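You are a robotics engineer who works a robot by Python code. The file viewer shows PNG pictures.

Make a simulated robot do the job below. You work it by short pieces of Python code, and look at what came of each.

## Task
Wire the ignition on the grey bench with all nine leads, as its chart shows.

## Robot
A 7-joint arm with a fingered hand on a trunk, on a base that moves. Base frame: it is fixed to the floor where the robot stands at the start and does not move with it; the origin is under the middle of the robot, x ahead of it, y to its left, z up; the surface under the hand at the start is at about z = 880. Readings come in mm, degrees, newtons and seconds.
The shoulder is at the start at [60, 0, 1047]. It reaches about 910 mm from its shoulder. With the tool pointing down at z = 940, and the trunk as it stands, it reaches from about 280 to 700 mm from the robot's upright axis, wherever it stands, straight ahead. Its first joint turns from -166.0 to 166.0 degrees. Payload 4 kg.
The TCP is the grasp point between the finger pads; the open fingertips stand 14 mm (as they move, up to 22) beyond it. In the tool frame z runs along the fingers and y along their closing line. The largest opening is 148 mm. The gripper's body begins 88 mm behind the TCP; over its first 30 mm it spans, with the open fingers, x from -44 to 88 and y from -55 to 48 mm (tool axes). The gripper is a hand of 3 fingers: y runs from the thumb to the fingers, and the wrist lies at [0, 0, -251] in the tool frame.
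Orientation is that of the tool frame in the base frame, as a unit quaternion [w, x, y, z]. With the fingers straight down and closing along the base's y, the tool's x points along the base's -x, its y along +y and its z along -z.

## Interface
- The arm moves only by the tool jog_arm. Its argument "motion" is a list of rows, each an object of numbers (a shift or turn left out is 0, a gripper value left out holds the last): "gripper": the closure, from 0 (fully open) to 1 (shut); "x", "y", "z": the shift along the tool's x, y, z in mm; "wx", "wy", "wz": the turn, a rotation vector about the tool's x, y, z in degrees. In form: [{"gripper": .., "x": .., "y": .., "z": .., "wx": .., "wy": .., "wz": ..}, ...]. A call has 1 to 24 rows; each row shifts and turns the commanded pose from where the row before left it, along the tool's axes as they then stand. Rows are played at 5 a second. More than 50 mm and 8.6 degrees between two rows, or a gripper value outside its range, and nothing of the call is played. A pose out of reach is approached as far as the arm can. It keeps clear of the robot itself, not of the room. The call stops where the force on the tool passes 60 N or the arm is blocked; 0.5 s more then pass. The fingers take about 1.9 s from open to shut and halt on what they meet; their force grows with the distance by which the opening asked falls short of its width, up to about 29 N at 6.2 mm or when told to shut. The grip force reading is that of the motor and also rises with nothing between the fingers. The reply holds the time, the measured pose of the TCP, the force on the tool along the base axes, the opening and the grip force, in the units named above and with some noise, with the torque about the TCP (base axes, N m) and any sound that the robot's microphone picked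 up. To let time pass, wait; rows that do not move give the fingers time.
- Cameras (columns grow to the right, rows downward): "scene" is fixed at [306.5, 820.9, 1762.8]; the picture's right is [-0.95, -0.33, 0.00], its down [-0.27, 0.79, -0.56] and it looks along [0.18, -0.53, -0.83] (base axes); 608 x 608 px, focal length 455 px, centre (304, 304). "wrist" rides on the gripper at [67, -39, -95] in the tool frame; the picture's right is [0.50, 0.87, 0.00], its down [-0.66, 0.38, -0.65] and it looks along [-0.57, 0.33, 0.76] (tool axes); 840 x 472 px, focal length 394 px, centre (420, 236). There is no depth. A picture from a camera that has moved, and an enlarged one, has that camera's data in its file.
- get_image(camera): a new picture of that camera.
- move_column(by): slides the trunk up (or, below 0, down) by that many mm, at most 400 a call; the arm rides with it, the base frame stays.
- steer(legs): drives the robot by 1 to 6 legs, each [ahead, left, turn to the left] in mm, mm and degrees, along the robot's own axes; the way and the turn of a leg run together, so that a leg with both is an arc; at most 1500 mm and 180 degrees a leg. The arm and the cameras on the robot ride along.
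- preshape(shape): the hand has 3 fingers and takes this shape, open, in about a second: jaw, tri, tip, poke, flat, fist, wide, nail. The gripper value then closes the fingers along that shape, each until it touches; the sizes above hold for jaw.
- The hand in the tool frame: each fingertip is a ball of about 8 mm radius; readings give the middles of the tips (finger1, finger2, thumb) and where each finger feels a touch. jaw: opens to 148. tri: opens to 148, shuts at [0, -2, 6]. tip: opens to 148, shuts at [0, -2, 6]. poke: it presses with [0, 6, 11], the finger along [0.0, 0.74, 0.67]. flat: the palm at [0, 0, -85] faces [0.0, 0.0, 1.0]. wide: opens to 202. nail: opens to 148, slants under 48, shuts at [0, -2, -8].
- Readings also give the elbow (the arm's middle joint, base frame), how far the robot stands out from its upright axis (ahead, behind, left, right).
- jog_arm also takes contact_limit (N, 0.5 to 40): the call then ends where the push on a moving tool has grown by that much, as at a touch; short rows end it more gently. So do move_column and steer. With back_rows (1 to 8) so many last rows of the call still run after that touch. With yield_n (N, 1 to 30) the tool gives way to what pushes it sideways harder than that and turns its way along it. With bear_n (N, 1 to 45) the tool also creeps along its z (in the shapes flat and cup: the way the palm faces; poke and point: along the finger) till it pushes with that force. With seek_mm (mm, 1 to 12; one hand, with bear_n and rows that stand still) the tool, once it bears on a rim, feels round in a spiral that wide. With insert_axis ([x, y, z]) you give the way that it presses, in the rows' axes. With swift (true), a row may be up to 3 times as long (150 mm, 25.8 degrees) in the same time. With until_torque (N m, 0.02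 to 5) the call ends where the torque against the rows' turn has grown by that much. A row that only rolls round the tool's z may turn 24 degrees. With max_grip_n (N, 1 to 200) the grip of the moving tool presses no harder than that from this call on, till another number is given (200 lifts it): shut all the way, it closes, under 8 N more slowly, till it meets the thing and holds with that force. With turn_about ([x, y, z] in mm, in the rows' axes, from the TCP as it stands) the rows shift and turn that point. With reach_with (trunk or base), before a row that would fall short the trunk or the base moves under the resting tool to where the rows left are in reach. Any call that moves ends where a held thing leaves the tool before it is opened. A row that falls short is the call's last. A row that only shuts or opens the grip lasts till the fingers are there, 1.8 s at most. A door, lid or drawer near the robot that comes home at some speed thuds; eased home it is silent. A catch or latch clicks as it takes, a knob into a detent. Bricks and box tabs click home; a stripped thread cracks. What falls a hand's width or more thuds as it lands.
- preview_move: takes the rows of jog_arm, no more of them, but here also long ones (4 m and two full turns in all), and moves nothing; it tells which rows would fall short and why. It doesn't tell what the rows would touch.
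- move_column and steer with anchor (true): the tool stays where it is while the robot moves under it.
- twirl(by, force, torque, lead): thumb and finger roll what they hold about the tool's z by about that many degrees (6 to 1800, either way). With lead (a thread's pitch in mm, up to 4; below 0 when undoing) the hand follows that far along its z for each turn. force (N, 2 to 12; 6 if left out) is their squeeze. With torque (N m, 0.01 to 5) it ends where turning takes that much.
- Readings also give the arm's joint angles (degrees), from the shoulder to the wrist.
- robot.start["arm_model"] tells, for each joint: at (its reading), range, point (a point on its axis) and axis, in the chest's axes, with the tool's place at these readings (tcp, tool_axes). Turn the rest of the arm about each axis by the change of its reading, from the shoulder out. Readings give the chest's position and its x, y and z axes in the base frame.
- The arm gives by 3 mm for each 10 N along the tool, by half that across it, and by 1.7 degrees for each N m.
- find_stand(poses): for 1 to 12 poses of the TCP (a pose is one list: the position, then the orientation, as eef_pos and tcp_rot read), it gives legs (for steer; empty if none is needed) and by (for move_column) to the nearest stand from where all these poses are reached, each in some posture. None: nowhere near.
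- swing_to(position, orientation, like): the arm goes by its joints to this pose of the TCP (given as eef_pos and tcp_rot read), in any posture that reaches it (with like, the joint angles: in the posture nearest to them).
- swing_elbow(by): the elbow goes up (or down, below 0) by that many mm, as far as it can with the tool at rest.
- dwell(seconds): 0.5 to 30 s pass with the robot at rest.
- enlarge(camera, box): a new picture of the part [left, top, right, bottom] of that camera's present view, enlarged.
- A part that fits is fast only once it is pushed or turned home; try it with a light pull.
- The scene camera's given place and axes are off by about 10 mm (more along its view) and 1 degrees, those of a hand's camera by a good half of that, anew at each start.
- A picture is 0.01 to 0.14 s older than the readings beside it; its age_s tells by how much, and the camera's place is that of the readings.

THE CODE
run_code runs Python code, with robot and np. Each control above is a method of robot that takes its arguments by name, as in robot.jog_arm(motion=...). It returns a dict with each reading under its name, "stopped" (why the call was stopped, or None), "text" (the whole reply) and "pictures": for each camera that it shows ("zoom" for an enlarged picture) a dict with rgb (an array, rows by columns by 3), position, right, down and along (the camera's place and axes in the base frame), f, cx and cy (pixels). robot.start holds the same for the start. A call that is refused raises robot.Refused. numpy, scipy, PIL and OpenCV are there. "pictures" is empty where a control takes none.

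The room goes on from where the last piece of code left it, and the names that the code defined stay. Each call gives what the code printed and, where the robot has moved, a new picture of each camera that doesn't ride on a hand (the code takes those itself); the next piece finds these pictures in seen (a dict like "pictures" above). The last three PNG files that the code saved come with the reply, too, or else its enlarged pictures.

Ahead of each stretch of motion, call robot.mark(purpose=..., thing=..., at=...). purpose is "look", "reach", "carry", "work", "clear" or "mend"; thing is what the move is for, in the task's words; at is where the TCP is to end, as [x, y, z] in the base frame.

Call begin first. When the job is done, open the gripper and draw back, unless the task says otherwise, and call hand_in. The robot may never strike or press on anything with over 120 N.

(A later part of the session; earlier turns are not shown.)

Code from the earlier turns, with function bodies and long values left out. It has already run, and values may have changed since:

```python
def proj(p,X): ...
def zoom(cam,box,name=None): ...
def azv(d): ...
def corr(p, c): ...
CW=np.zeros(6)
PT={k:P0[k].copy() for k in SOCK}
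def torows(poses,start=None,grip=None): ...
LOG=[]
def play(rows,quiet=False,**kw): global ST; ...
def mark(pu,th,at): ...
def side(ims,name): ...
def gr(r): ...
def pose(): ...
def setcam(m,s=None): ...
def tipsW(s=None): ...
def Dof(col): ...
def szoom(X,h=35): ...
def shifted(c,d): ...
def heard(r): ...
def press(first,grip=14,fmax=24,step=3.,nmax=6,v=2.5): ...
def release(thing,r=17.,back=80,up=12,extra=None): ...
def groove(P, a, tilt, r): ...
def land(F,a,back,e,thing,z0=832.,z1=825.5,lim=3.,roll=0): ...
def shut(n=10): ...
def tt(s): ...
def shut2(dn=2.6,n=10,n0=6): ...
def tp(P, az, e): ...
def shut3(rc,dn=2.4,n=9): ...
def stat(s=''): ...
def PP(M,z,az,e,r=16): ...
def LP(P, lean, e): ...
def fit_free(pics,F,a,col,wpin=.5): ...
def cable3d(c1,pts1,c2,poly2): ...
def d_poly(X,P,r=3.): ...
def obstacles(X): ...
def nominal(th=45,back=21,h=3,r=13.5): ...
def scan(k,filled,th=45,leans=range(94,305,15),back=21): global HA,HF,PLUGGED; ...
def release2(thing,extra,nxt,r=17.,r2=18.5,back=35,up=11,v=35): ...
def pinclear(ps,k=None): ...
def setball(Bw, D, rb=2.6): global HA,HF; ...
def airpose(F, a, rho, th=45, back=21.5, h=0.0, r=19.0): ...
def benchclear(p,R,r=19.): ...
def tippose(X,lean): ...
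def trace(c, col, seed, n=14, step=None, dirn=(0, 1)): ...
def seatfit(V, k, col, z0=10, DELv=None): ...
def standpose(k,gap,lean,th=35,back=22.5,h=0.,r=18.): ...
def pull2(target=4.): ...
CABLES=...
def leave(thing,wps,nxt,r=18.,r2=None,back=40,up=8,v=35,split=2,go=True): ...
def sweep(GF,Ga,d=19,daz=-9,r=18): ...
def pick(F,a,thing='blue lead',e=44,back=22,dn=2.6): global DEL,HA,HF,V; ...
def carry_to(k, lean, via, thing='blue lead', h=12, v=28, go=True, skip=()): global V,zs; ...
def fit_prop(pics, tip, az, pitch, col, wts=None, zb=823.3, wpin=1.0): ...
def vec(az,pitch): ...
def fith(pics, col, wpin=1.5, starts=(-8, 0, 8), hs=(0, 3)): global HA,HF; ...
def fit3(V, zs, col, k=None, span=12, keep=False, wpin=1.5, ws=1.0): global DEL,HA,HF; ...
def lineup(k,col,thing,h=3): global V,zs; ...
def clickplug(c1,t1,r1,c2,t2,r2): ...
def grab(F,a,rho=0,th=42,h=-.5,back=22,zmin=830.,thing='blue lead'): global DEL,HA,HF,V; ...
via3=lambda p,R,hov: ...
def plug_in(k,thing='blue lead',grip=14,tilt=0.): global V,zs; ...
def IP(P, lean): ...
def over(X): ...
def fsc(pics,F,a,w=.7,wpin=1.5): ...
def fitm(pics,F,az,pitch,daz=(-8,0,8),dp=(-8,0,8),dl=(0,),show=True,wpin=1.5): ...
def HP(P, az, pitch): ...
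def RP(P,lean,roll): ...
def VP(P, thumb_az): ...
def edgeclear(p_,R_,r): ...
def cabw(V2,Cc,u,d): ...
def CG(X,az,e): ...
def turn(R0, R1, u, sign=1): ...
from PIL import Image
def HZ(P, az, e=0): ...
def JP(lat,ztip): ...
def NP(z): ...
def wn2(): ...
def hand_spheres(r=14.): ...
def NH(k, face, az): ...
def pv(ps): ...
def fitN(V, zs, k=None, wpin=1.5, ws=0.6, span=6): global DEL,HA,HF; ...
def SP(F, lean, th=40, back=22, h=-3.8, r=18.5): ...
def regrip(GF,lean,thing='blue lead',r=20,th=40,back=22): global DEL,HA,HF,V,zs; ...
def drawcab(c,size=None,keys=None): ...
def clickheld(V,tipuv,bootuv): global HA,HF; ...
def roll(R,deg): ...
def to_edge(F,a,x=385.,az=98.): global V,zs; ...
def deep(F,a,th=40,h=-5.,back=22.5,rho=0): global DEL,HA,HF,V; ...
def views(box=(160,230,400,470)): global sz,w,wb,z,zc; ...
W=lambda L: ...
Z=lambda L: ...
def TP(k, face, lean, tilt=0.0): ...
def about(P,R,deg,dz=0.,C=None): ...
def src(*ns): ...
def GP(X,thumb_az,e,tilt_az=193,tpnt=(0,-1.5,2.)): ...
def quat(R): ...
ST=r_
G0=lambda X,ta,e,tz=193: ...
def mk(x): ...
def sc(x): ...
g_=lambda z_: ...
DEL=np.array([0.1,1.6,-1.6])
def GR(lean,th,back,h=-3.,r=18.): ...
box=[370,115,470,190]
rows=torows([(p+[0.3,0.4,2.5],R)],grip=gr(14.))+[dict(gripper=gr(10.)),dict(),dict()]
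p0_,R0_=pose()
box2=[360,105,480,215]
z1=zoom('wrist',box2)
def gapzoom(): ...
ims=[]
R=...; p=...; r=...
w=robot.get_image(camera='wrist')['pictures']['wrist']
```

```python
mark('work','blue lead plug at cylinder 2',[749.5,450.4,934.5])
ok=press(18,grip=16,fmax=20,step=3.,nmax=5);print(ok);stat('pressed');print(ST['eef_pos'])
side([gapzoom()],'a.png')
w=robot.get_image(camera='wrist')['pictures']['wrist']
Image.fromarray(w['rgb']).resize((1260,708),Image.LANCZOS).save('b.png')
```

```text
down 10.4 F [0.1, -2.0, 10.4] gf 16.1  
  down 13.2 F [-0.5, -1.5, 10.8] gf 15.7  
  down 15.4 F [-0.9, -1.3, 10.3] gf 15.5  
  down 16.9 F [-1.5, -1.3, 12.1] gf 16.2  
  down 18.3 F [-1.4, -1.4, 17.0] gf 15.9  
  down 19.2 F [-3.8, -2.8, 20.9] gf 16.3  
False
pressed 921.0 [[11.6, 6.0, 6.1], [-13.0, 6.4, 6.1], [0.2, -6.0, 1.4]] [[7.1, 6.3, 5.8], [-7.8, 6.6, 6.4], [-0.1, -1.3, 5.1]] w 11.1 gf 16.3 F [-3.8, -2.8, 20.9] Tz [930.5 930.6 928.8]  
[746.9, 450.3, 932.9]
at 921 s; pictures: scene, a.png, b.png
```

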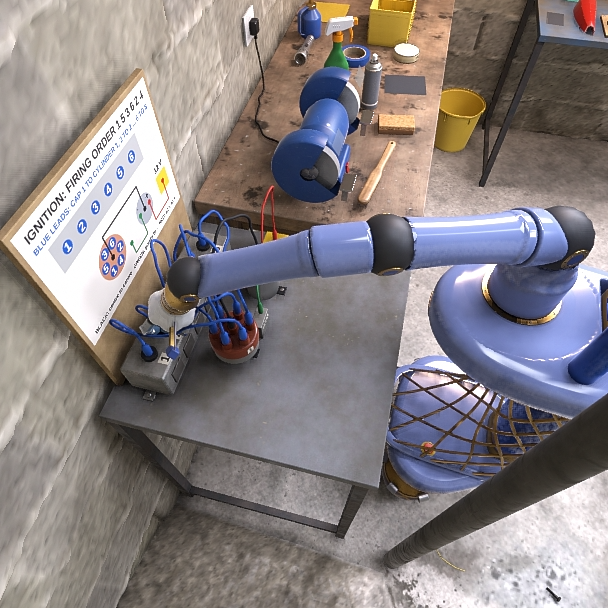

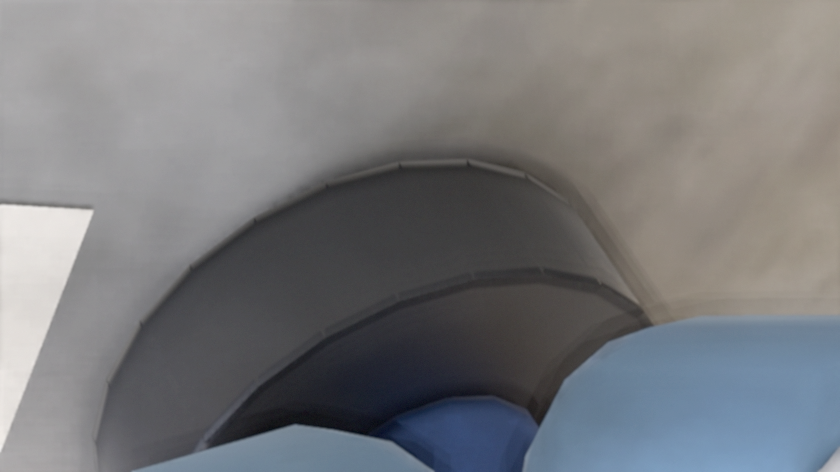

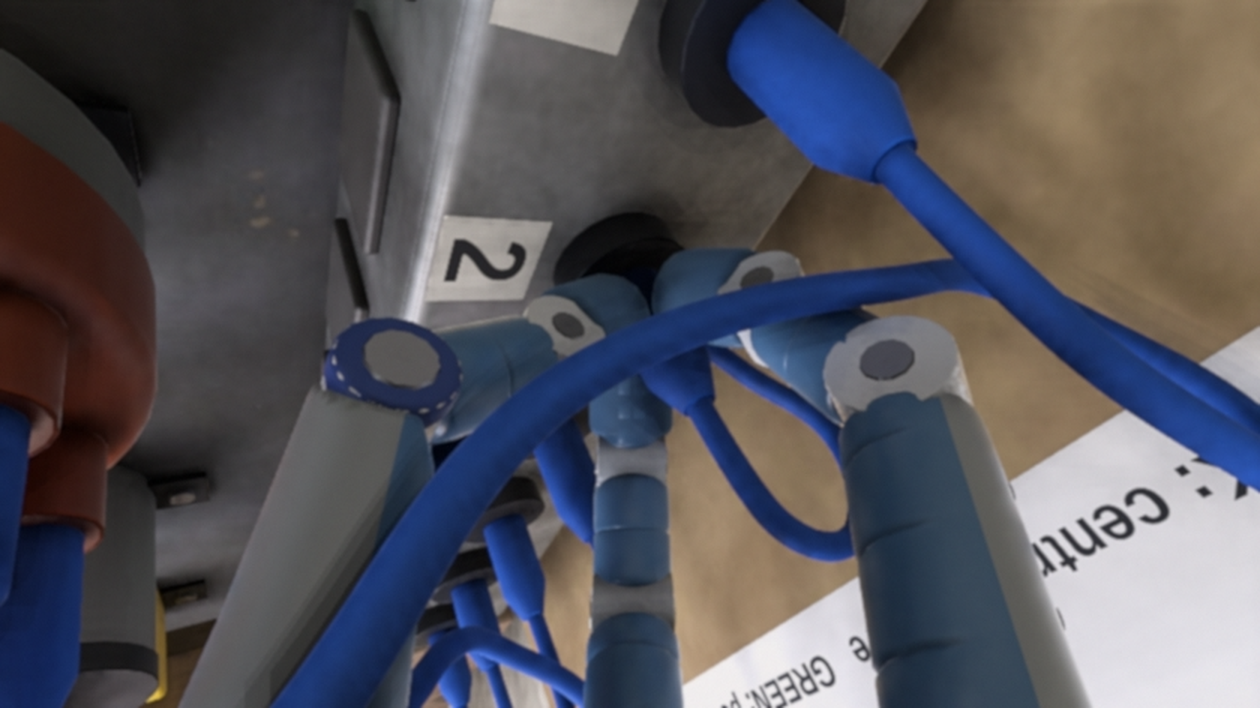

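```python
for j in range(278,300):
    q=LOG[j];print('   ',j,q['clock'],q['eef_pos'],'F',q['force'],'gf',q['finger_force'],'w',q['gripper_width'],heard(q),q['stopped'] or '')
print(type(CABLES), CABLES.keys() if hasattr(CABLES,'keys') else len(CABLES))
try:
    for kk,v in (CABLES.items() if hasattr(CABLES,'items') else enumerate(CABLES)):
        v=np.array(v)
        if np.min(np.linalg.norm(v-PT['cy2'],axis=1))<60: print(kk,v.round(0).tolist())
except Exception as e: print(e)
print(tipsW().round(1))
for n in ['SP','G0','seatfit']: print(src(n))
z=zoom('wrist',[380,150,640,400]);side([g_(z).resize((1260,708),Image.LANCZOS)],'a.png')
zz=szoom(PT['cy2']+[-30,-20,20],50); Image.fromarray(zz['rgb']).resize((1000,1000),Image.LANCZOS).save('c.png')
```

```text
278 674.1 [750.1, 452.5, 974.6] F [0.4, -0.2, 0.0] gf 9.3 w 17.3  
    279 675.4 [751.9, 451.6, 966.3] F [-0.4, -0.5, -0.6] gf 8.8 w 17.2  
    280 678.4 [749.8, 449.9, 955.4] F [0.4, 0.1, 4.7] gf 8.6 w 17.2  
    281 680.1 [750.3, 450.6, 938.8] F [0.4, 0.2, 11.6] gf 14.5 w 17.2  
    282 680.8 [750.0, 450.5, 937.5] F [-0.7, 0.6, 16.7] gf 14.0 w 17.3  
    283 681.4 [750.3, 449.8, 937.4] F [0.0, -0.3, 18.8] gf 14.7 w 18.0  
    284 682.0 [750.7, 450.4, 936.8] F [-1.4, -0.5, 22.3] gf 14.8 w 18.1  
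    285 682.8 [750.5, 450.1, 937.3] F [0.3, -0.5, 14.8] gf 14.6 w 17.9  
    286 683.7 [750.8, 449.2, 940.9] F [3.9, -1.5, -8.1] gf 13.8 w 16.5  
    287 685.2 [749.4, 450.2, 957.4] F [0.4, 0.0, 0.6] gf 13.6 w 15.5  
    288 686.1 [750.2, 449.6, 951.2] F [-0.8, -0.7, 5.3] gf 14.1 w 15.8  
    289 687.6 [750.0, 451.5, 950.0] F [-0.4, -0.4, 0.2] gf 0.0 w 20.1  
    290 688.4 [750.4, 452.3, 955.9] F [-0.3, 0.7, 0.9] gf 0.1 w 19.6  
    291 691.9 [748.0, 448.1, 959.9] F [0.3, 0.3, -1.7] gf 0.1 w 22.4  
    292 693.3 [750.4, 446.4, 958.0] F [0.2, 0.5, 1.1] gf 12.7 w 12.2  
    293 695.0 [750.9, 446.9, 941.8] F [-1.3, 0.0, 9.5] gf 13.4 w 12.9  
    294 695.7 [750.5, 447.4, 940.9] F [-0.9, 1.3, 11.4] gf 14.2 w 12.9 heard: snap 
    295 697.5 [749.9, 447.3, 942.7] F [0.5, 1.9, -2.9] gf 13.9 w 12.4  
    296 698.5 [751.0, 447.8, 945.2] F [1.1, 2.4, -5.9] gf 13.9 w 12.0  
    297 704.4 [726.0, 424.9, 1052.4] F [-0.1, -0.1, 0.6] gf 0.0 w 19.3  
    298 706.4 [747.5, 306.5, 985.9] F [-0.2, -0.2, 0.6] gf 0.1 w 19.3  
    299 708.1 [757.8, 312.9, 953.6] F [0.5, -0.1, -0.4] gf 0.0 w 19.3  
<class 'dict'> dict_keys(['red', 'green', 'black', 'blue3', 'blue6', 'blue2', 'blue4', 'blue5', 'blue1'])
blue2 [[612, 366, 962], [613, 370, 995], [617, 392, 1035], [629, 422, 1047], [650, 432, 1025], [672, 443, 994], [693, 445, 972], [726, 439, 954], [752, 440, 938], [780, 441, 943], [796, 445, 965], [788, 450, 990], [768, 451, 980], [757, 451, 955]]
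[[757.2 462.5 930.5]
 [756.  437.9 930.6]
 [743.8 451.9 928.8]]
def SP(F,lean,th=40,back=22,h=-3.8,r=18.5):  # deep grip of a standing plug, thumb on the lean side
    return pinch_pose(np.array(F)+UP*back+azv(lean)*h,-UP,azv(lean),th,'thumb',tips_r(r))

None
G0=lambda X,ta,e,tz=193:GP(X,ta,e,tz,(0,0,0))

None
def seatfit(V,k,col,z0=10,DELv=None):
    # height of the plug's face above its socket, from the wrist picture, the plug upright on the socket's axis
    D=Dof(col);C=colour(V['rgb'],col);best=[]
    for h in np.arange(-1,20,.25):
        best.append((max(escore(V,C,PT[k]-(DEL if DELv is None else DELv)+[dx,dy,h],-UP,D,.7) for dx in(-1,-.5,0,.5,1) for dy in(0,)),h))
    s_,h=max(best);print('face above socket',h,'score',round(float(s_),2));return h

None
at 921 s; pictures: a.png, c.png
```

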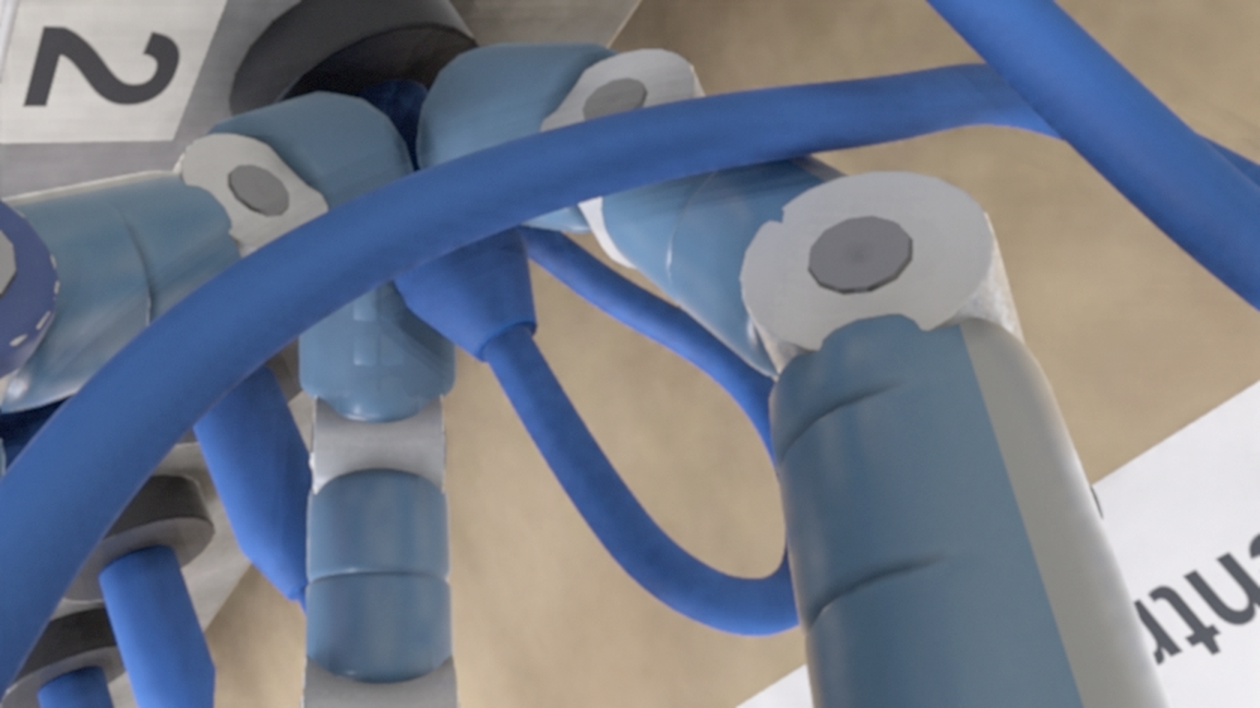

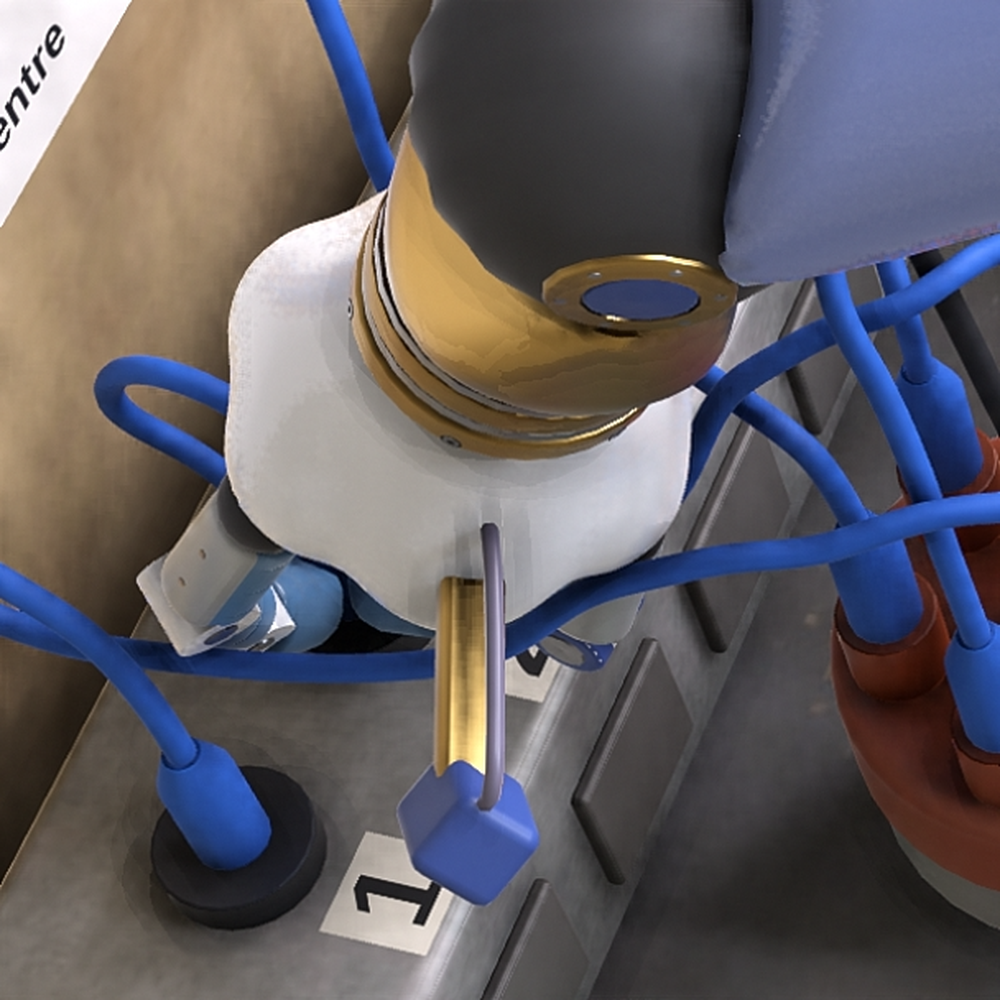

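```python
print(Dof('blue'))
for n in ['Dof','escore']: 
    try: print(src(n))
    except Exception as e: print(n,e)
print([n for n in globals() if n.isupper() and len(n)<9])
```

```text
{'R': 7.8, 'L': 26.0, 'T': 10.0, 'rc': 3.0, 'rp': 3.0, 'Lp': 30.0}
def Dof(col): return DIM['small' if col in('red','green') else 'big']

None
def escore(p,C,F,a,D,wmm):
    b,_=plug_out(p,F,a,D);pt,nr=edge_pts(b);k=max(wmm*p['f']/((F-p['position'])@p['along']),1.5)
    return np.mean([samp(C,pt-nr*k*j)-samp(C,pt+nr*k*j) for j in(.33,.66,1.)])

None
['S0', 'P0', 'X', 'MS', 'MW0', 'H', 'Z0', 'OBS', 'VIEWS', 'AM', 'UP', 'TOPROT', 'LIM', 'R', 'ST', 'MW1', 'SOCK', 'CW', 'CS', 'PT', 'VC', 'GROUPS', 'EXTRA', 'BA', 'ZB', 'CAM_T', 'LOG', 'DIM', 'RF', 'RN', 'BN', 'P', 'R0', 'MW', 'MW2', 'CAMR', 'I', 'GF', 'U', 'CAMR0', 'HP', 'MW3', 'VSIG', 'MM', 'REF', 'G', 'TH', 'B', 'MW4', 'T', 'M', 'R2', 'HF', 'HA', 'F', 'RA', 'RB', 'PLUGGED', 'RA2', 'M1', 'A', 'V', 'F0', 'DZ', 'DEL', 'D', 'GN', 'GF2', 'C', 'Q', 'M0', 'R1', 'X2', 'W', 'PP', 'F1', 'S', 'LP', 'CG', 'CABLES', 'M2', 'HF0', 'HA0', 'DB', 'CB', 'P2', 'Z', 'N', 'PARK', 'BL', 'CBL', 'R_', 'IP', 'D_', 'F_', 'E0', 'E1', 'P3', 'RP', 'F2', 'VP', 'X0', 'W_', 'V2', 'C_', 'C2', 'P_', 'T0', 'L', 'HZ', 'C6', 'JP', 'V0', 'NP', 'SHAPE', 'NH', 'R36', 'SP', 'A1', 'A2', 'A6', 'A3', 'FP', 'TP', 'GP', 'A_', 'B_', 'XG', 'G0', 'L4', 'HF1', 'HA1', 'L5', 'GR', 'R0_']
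at 921 s; pictures: none, as the robot has not moved
```

```python
p,R=pose()
mark('mend','blue lead plug at cylinder 2',[749.6,450.6,968])
tgt=np.array([p0_[0],p0_[1],0])
n=12;Ltot=32.
r=play(torows([(p+[0,0,Ltot*(i+1)/n],R) for i in range(n)]),quiet=True);stat('lift');print(r['eef_pos'],r['force'],r['moment'])
z=zoom('wrist',[330,80,600,330]);side([g_(z).resize((1260,708),Image.LANCZOS)],'a.png')
w=robot.get_image(camera='wrist')['pictures']['wrist']
Image.fromarray(w['rgb']).resize((1260,708),Image.LANCZOS).save('b.png')
zz=szoom(PT['cy2']+[0,0,15],22); Image.fromarray(zz['rgb']).resize((900,900),Image.LANCZOS).save('c.png')
```

```text
lift 923.8 [[11.7, 2.5, 5.9], [-13.1, 4.3, 5.6], [0.0, -8.1, 3.3]] [[6.9, 4.2, 6.0], [-8.1, 3.8, 6.5], [0.0, -4.0, 6.0]] w 9.6 gf 16.0 F [-0.3, -1.7, -5.2] Tz [947.9 949.  945.2]  
[749.2, 452.3, 951.5] [-0.3, -1.7, -5.2] [-0.05, 0.06, -0.01]
at 924 s; pictures: scene, a.png, b.png, c.png
```

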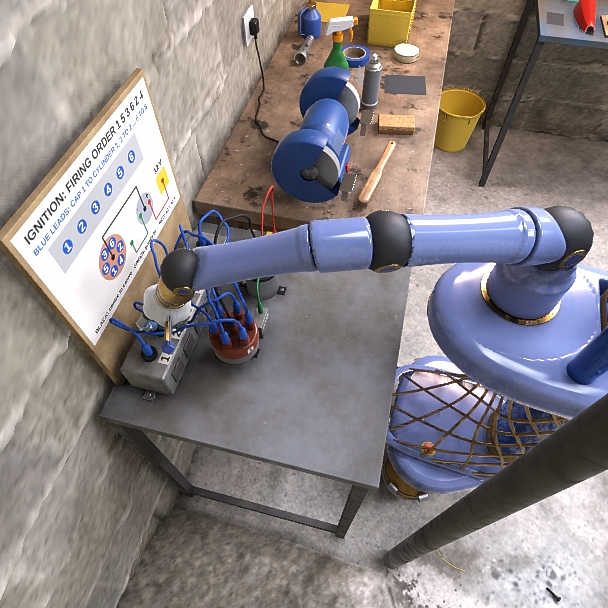

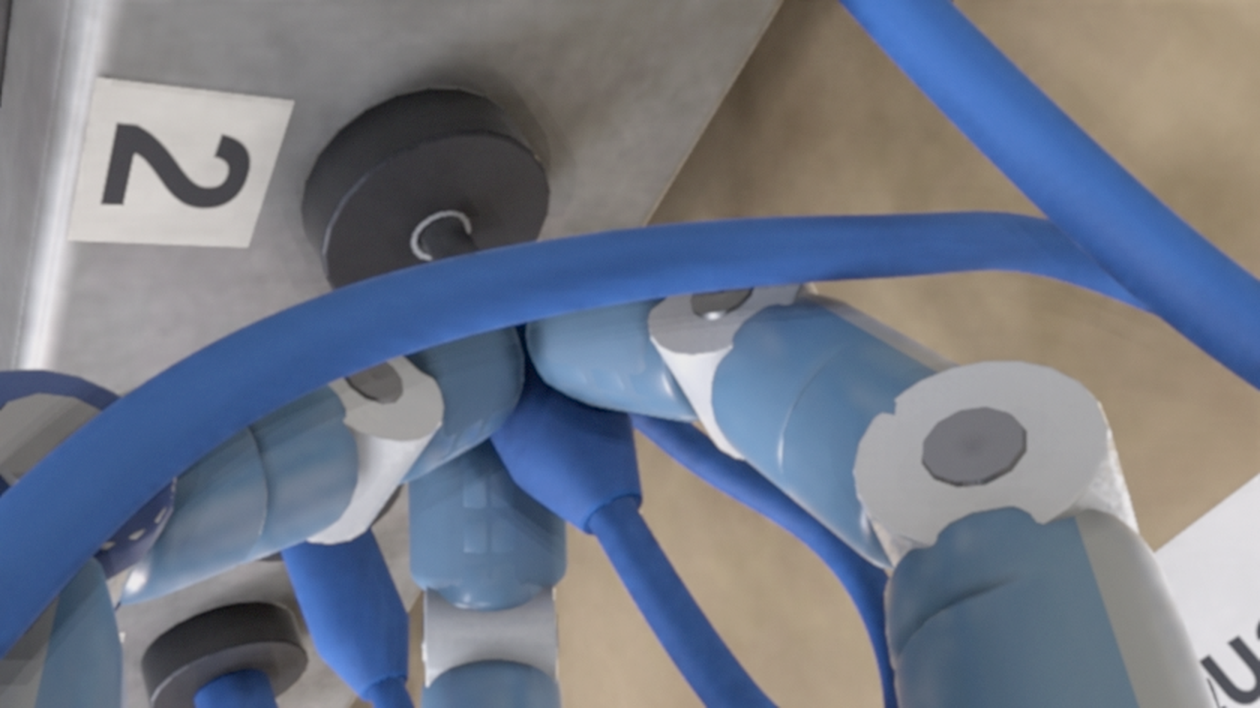

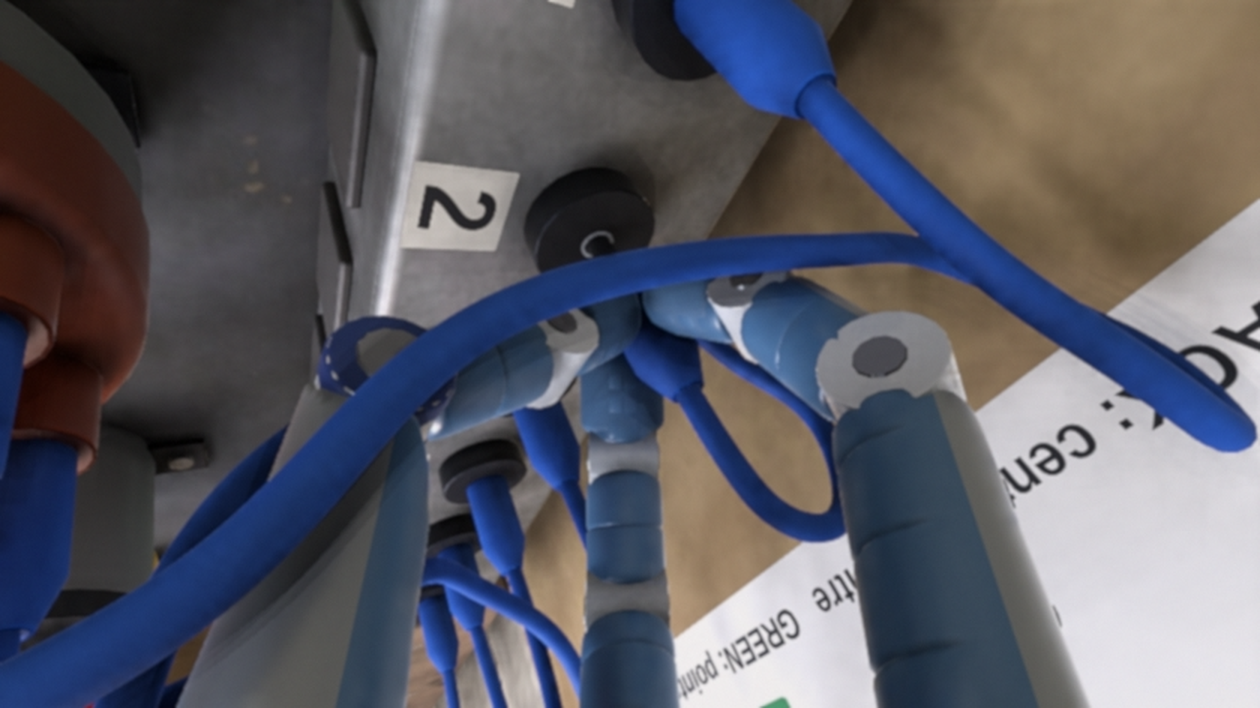

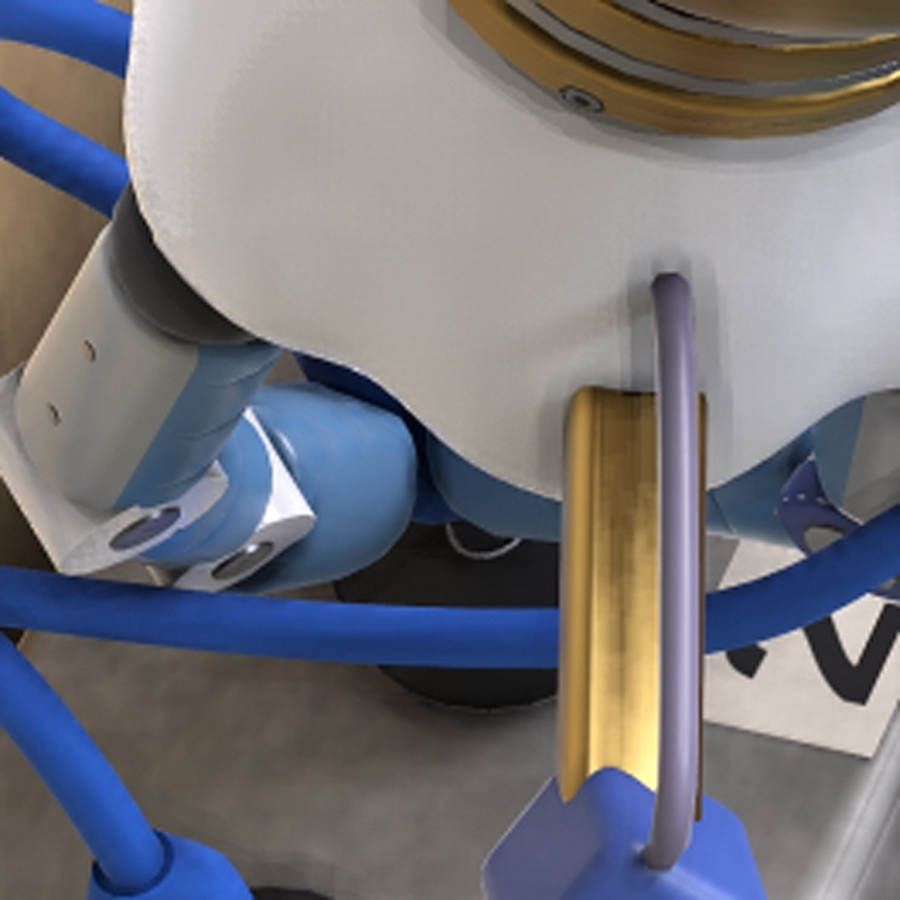

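```python
p,R=pose();PIN_XY=p.copy();R_in=R.copy()
n=5;Ltot=17.
r=play(torows([(p+[0,0,Ltot*(i+1)/n],R) for i in range(n)]),quiet=True);stat('lift');print(r['eef_pos'],r['force'],r['moment'])
z=zoom('wrist',[330,80,600,330]);side([g_(z).resize((1260,708),Image.LANCZOS)],'a.png')
w=robot.get_image(camera='wrist')['pictures']['wrist']
Image.fromarray(w['rgb']).resize((1260,708),Image.LANCZOS).save('b.png')
zz=szoom(PT['cy2']+[0,0,15],22); Image.fromarray(zz['rgb']).resize((900,900),Image.LANCZOS).save('c.png')
```

```text
lift 925.1 [[12.9, 4.2, 6.6], [-12.7, 4.0, 6.1], [0.2, -7.8, 3.8]] [[7.1, 3.8, 6.2], [-7.2, 4.0, 5.3], [0.4, -2.6, 6.2]] w 8.8 gf 11.1 F [0.8, 0.2, -0.3] Tz [965.  965.3 961.8]  heard: pop
[747.1, 452.9, 969.4] [0.8, 0.2, -0.3] [0.02, 0.03, 0.03]
at 927 s; pictures: scene, a.png, b.png, c.png
```

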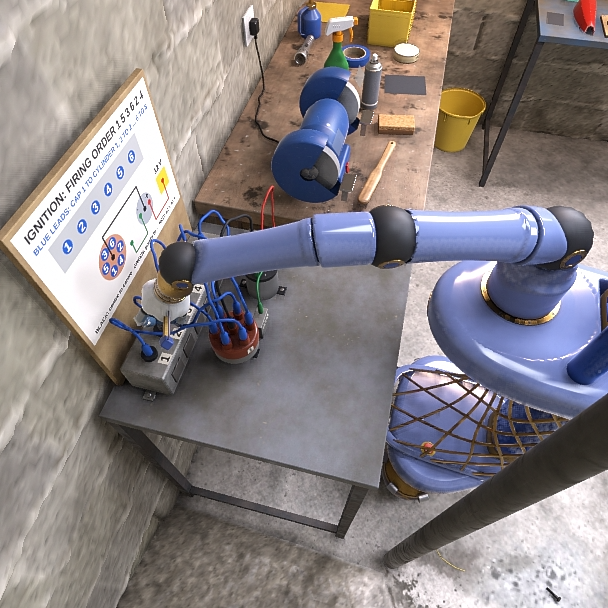

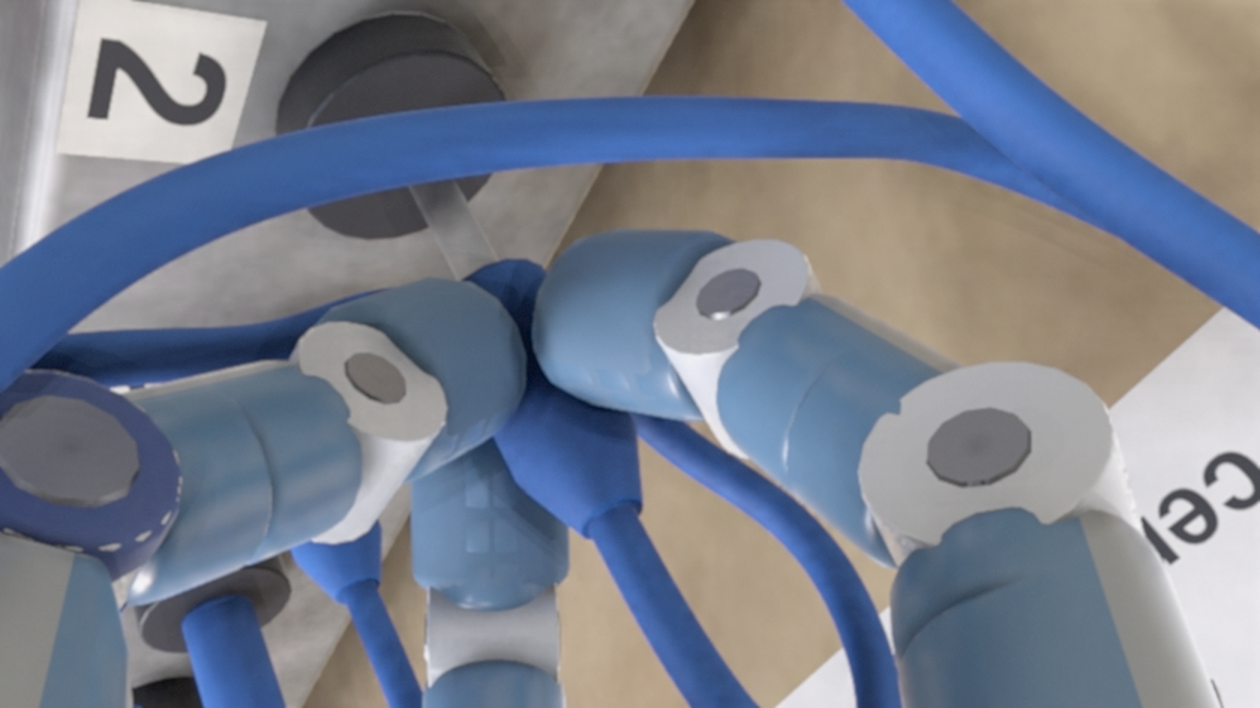

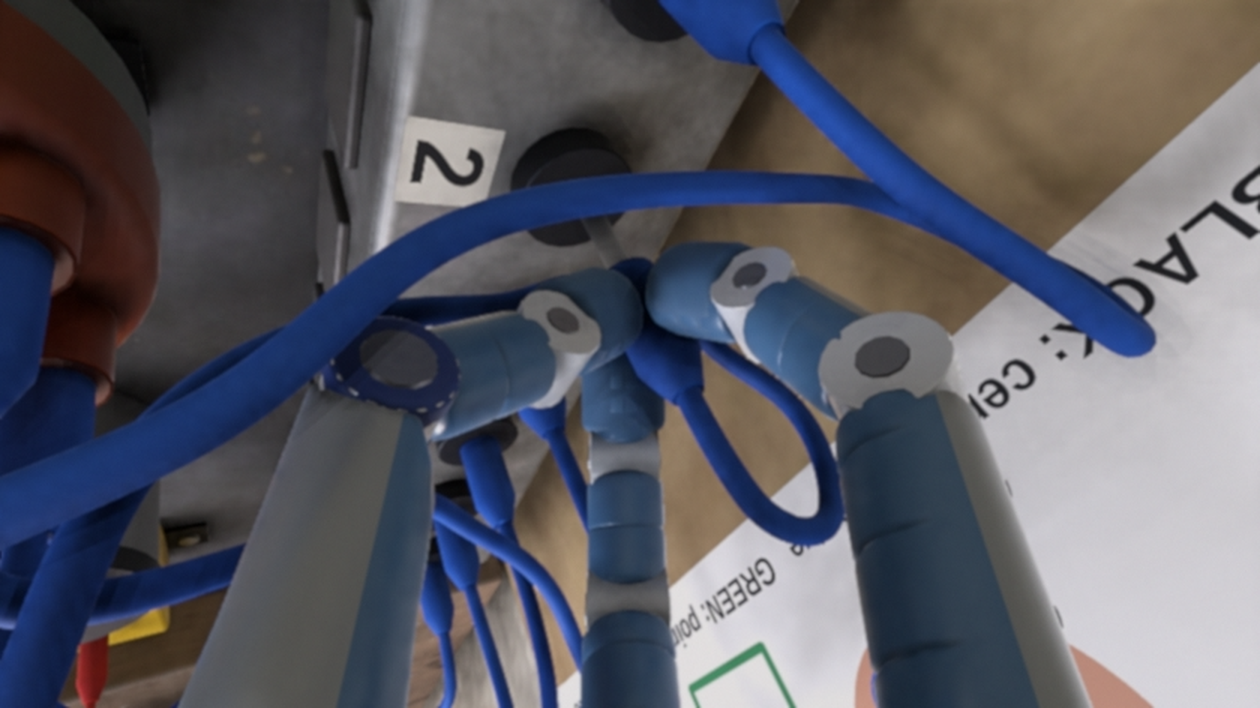

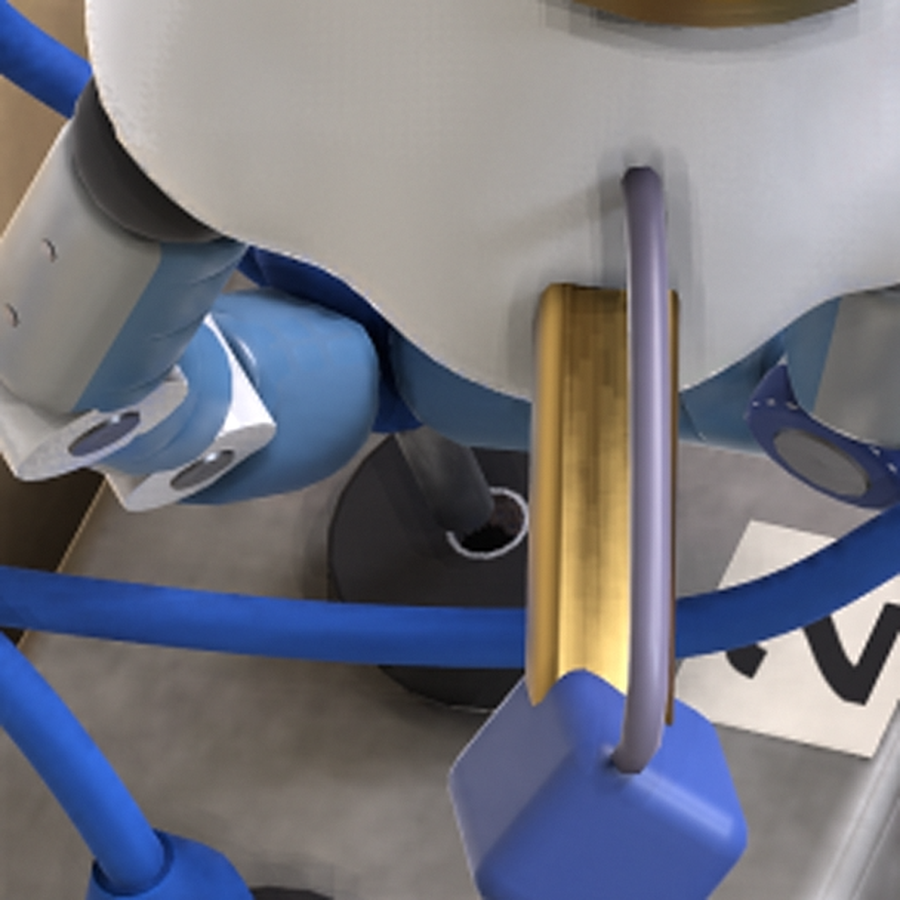

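```python
from PIL import ImageDraw
z=zoom('wrist',[330,80,600,330]);zc_=corr(setcam(z),CW) if False else corr(z,CW)
im=g_(z).resize((1260,708),Image.LANCZOS);d=ImageDraw.Draw(im);s=1260/z['rgb'].shape[1]
def dot(X,c,t=''):
    u=proj(zc_,np.array(X,float))*s;d.ellipse([u[0]-4,u[1]-4,u[0]+4,u[1]+4],outline=c);d.text((u[0]+6,u[1]-5),t,fill=c);return u
S_=PT['cy2']-DEL
print(dot(S_,'yellow','hole'))
for a in range(0,360,30): dot(S_+azv(a)*17,'yellow')
for h in (3,33,59): print(h,dot(S_+[0,0,h],'red',str(h)))
for h in (20,26,33,40):
    for dx in (-20,-10,0,10): dot(S_+[dx,-11,h],'lime',f'{h}')
im.save('a.png')
zz=szoom(PT['cy2']+[0,0,5],10);im2=g_(zz).resize((900,900),Image.LANCZOS);im2.save('c.png')
s2=900/zz['rgb'].shape[0]
u0=proj(zz,PT['cy2'])*s2
for v in ([1,0,0],[0,1,0],[0,0,1]): print(v,(proj(zz,PT['cy2']+v)*s2-u0).round(2))
print(u0)
```

```text
[407.1 186.4]
3 [414.4 199.5]
33 [495.2 345.3]
59 [580.2 498.6]
[1, 0, 0] [-9.8 -2.9]
[0, 1, 0] [-5.2  9. ]
[0, 0, 1] [-2.9 -5.6]
[465.3 477.9]
at 927 s; pictures: a.png, c.png
```

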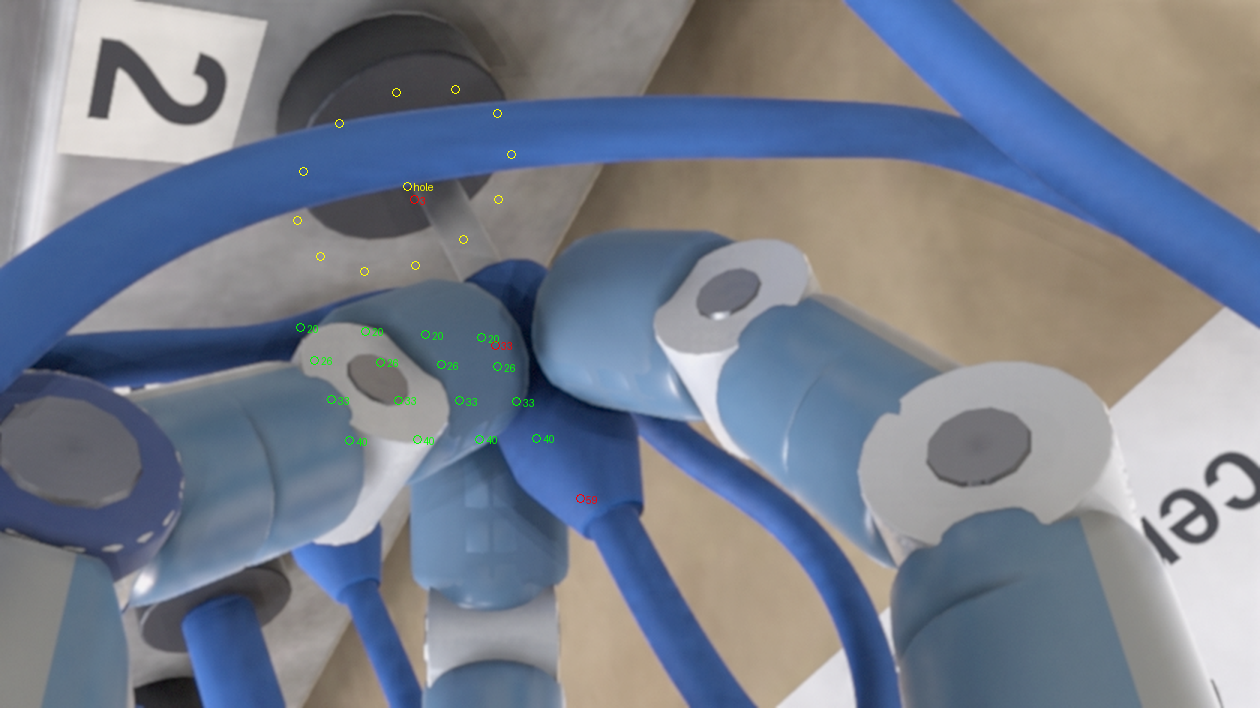

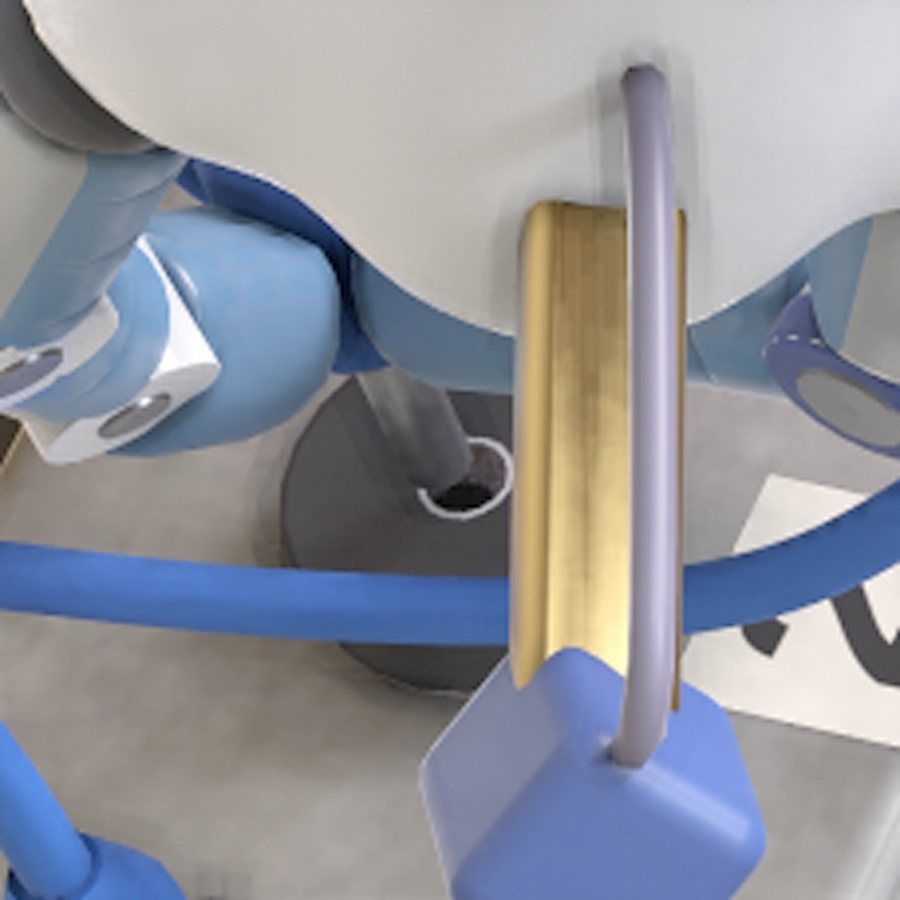

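```python
zs=szoom(PT['cy2']+[-45,-5,40],45);g_(zs).resize((1000,1000),Image.LANCZOS).save('c.png')
z=zoom('wrist',[340,150,500,240]);g_(z).resize((1260,708),Image.LANCZOS).save('a.png')
w=robot.get_image(camera='wrist')['pictures']['wrist']
g_(w).resize((1260,708),Image.LANCZOS).save('b.png')
wb=corr(setcam(w),CW)
print(proj(wb,S_), proj(corr(w,CW),S_), (np.array([402,144])/2.83+[242.5,80]))
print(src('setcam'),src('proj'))
```

```text
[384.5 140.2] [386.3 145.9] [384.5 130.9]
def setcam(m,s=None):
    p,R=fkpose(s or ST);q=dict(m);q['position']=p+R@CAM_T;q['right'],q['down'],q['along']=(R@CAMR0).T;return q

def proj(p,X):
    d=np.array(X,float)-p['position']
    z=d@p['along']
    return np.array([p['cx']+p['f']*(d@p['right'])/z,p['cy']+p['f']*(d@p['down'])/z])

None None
at 927 s; pictures: c.png, a.png, b.png
```

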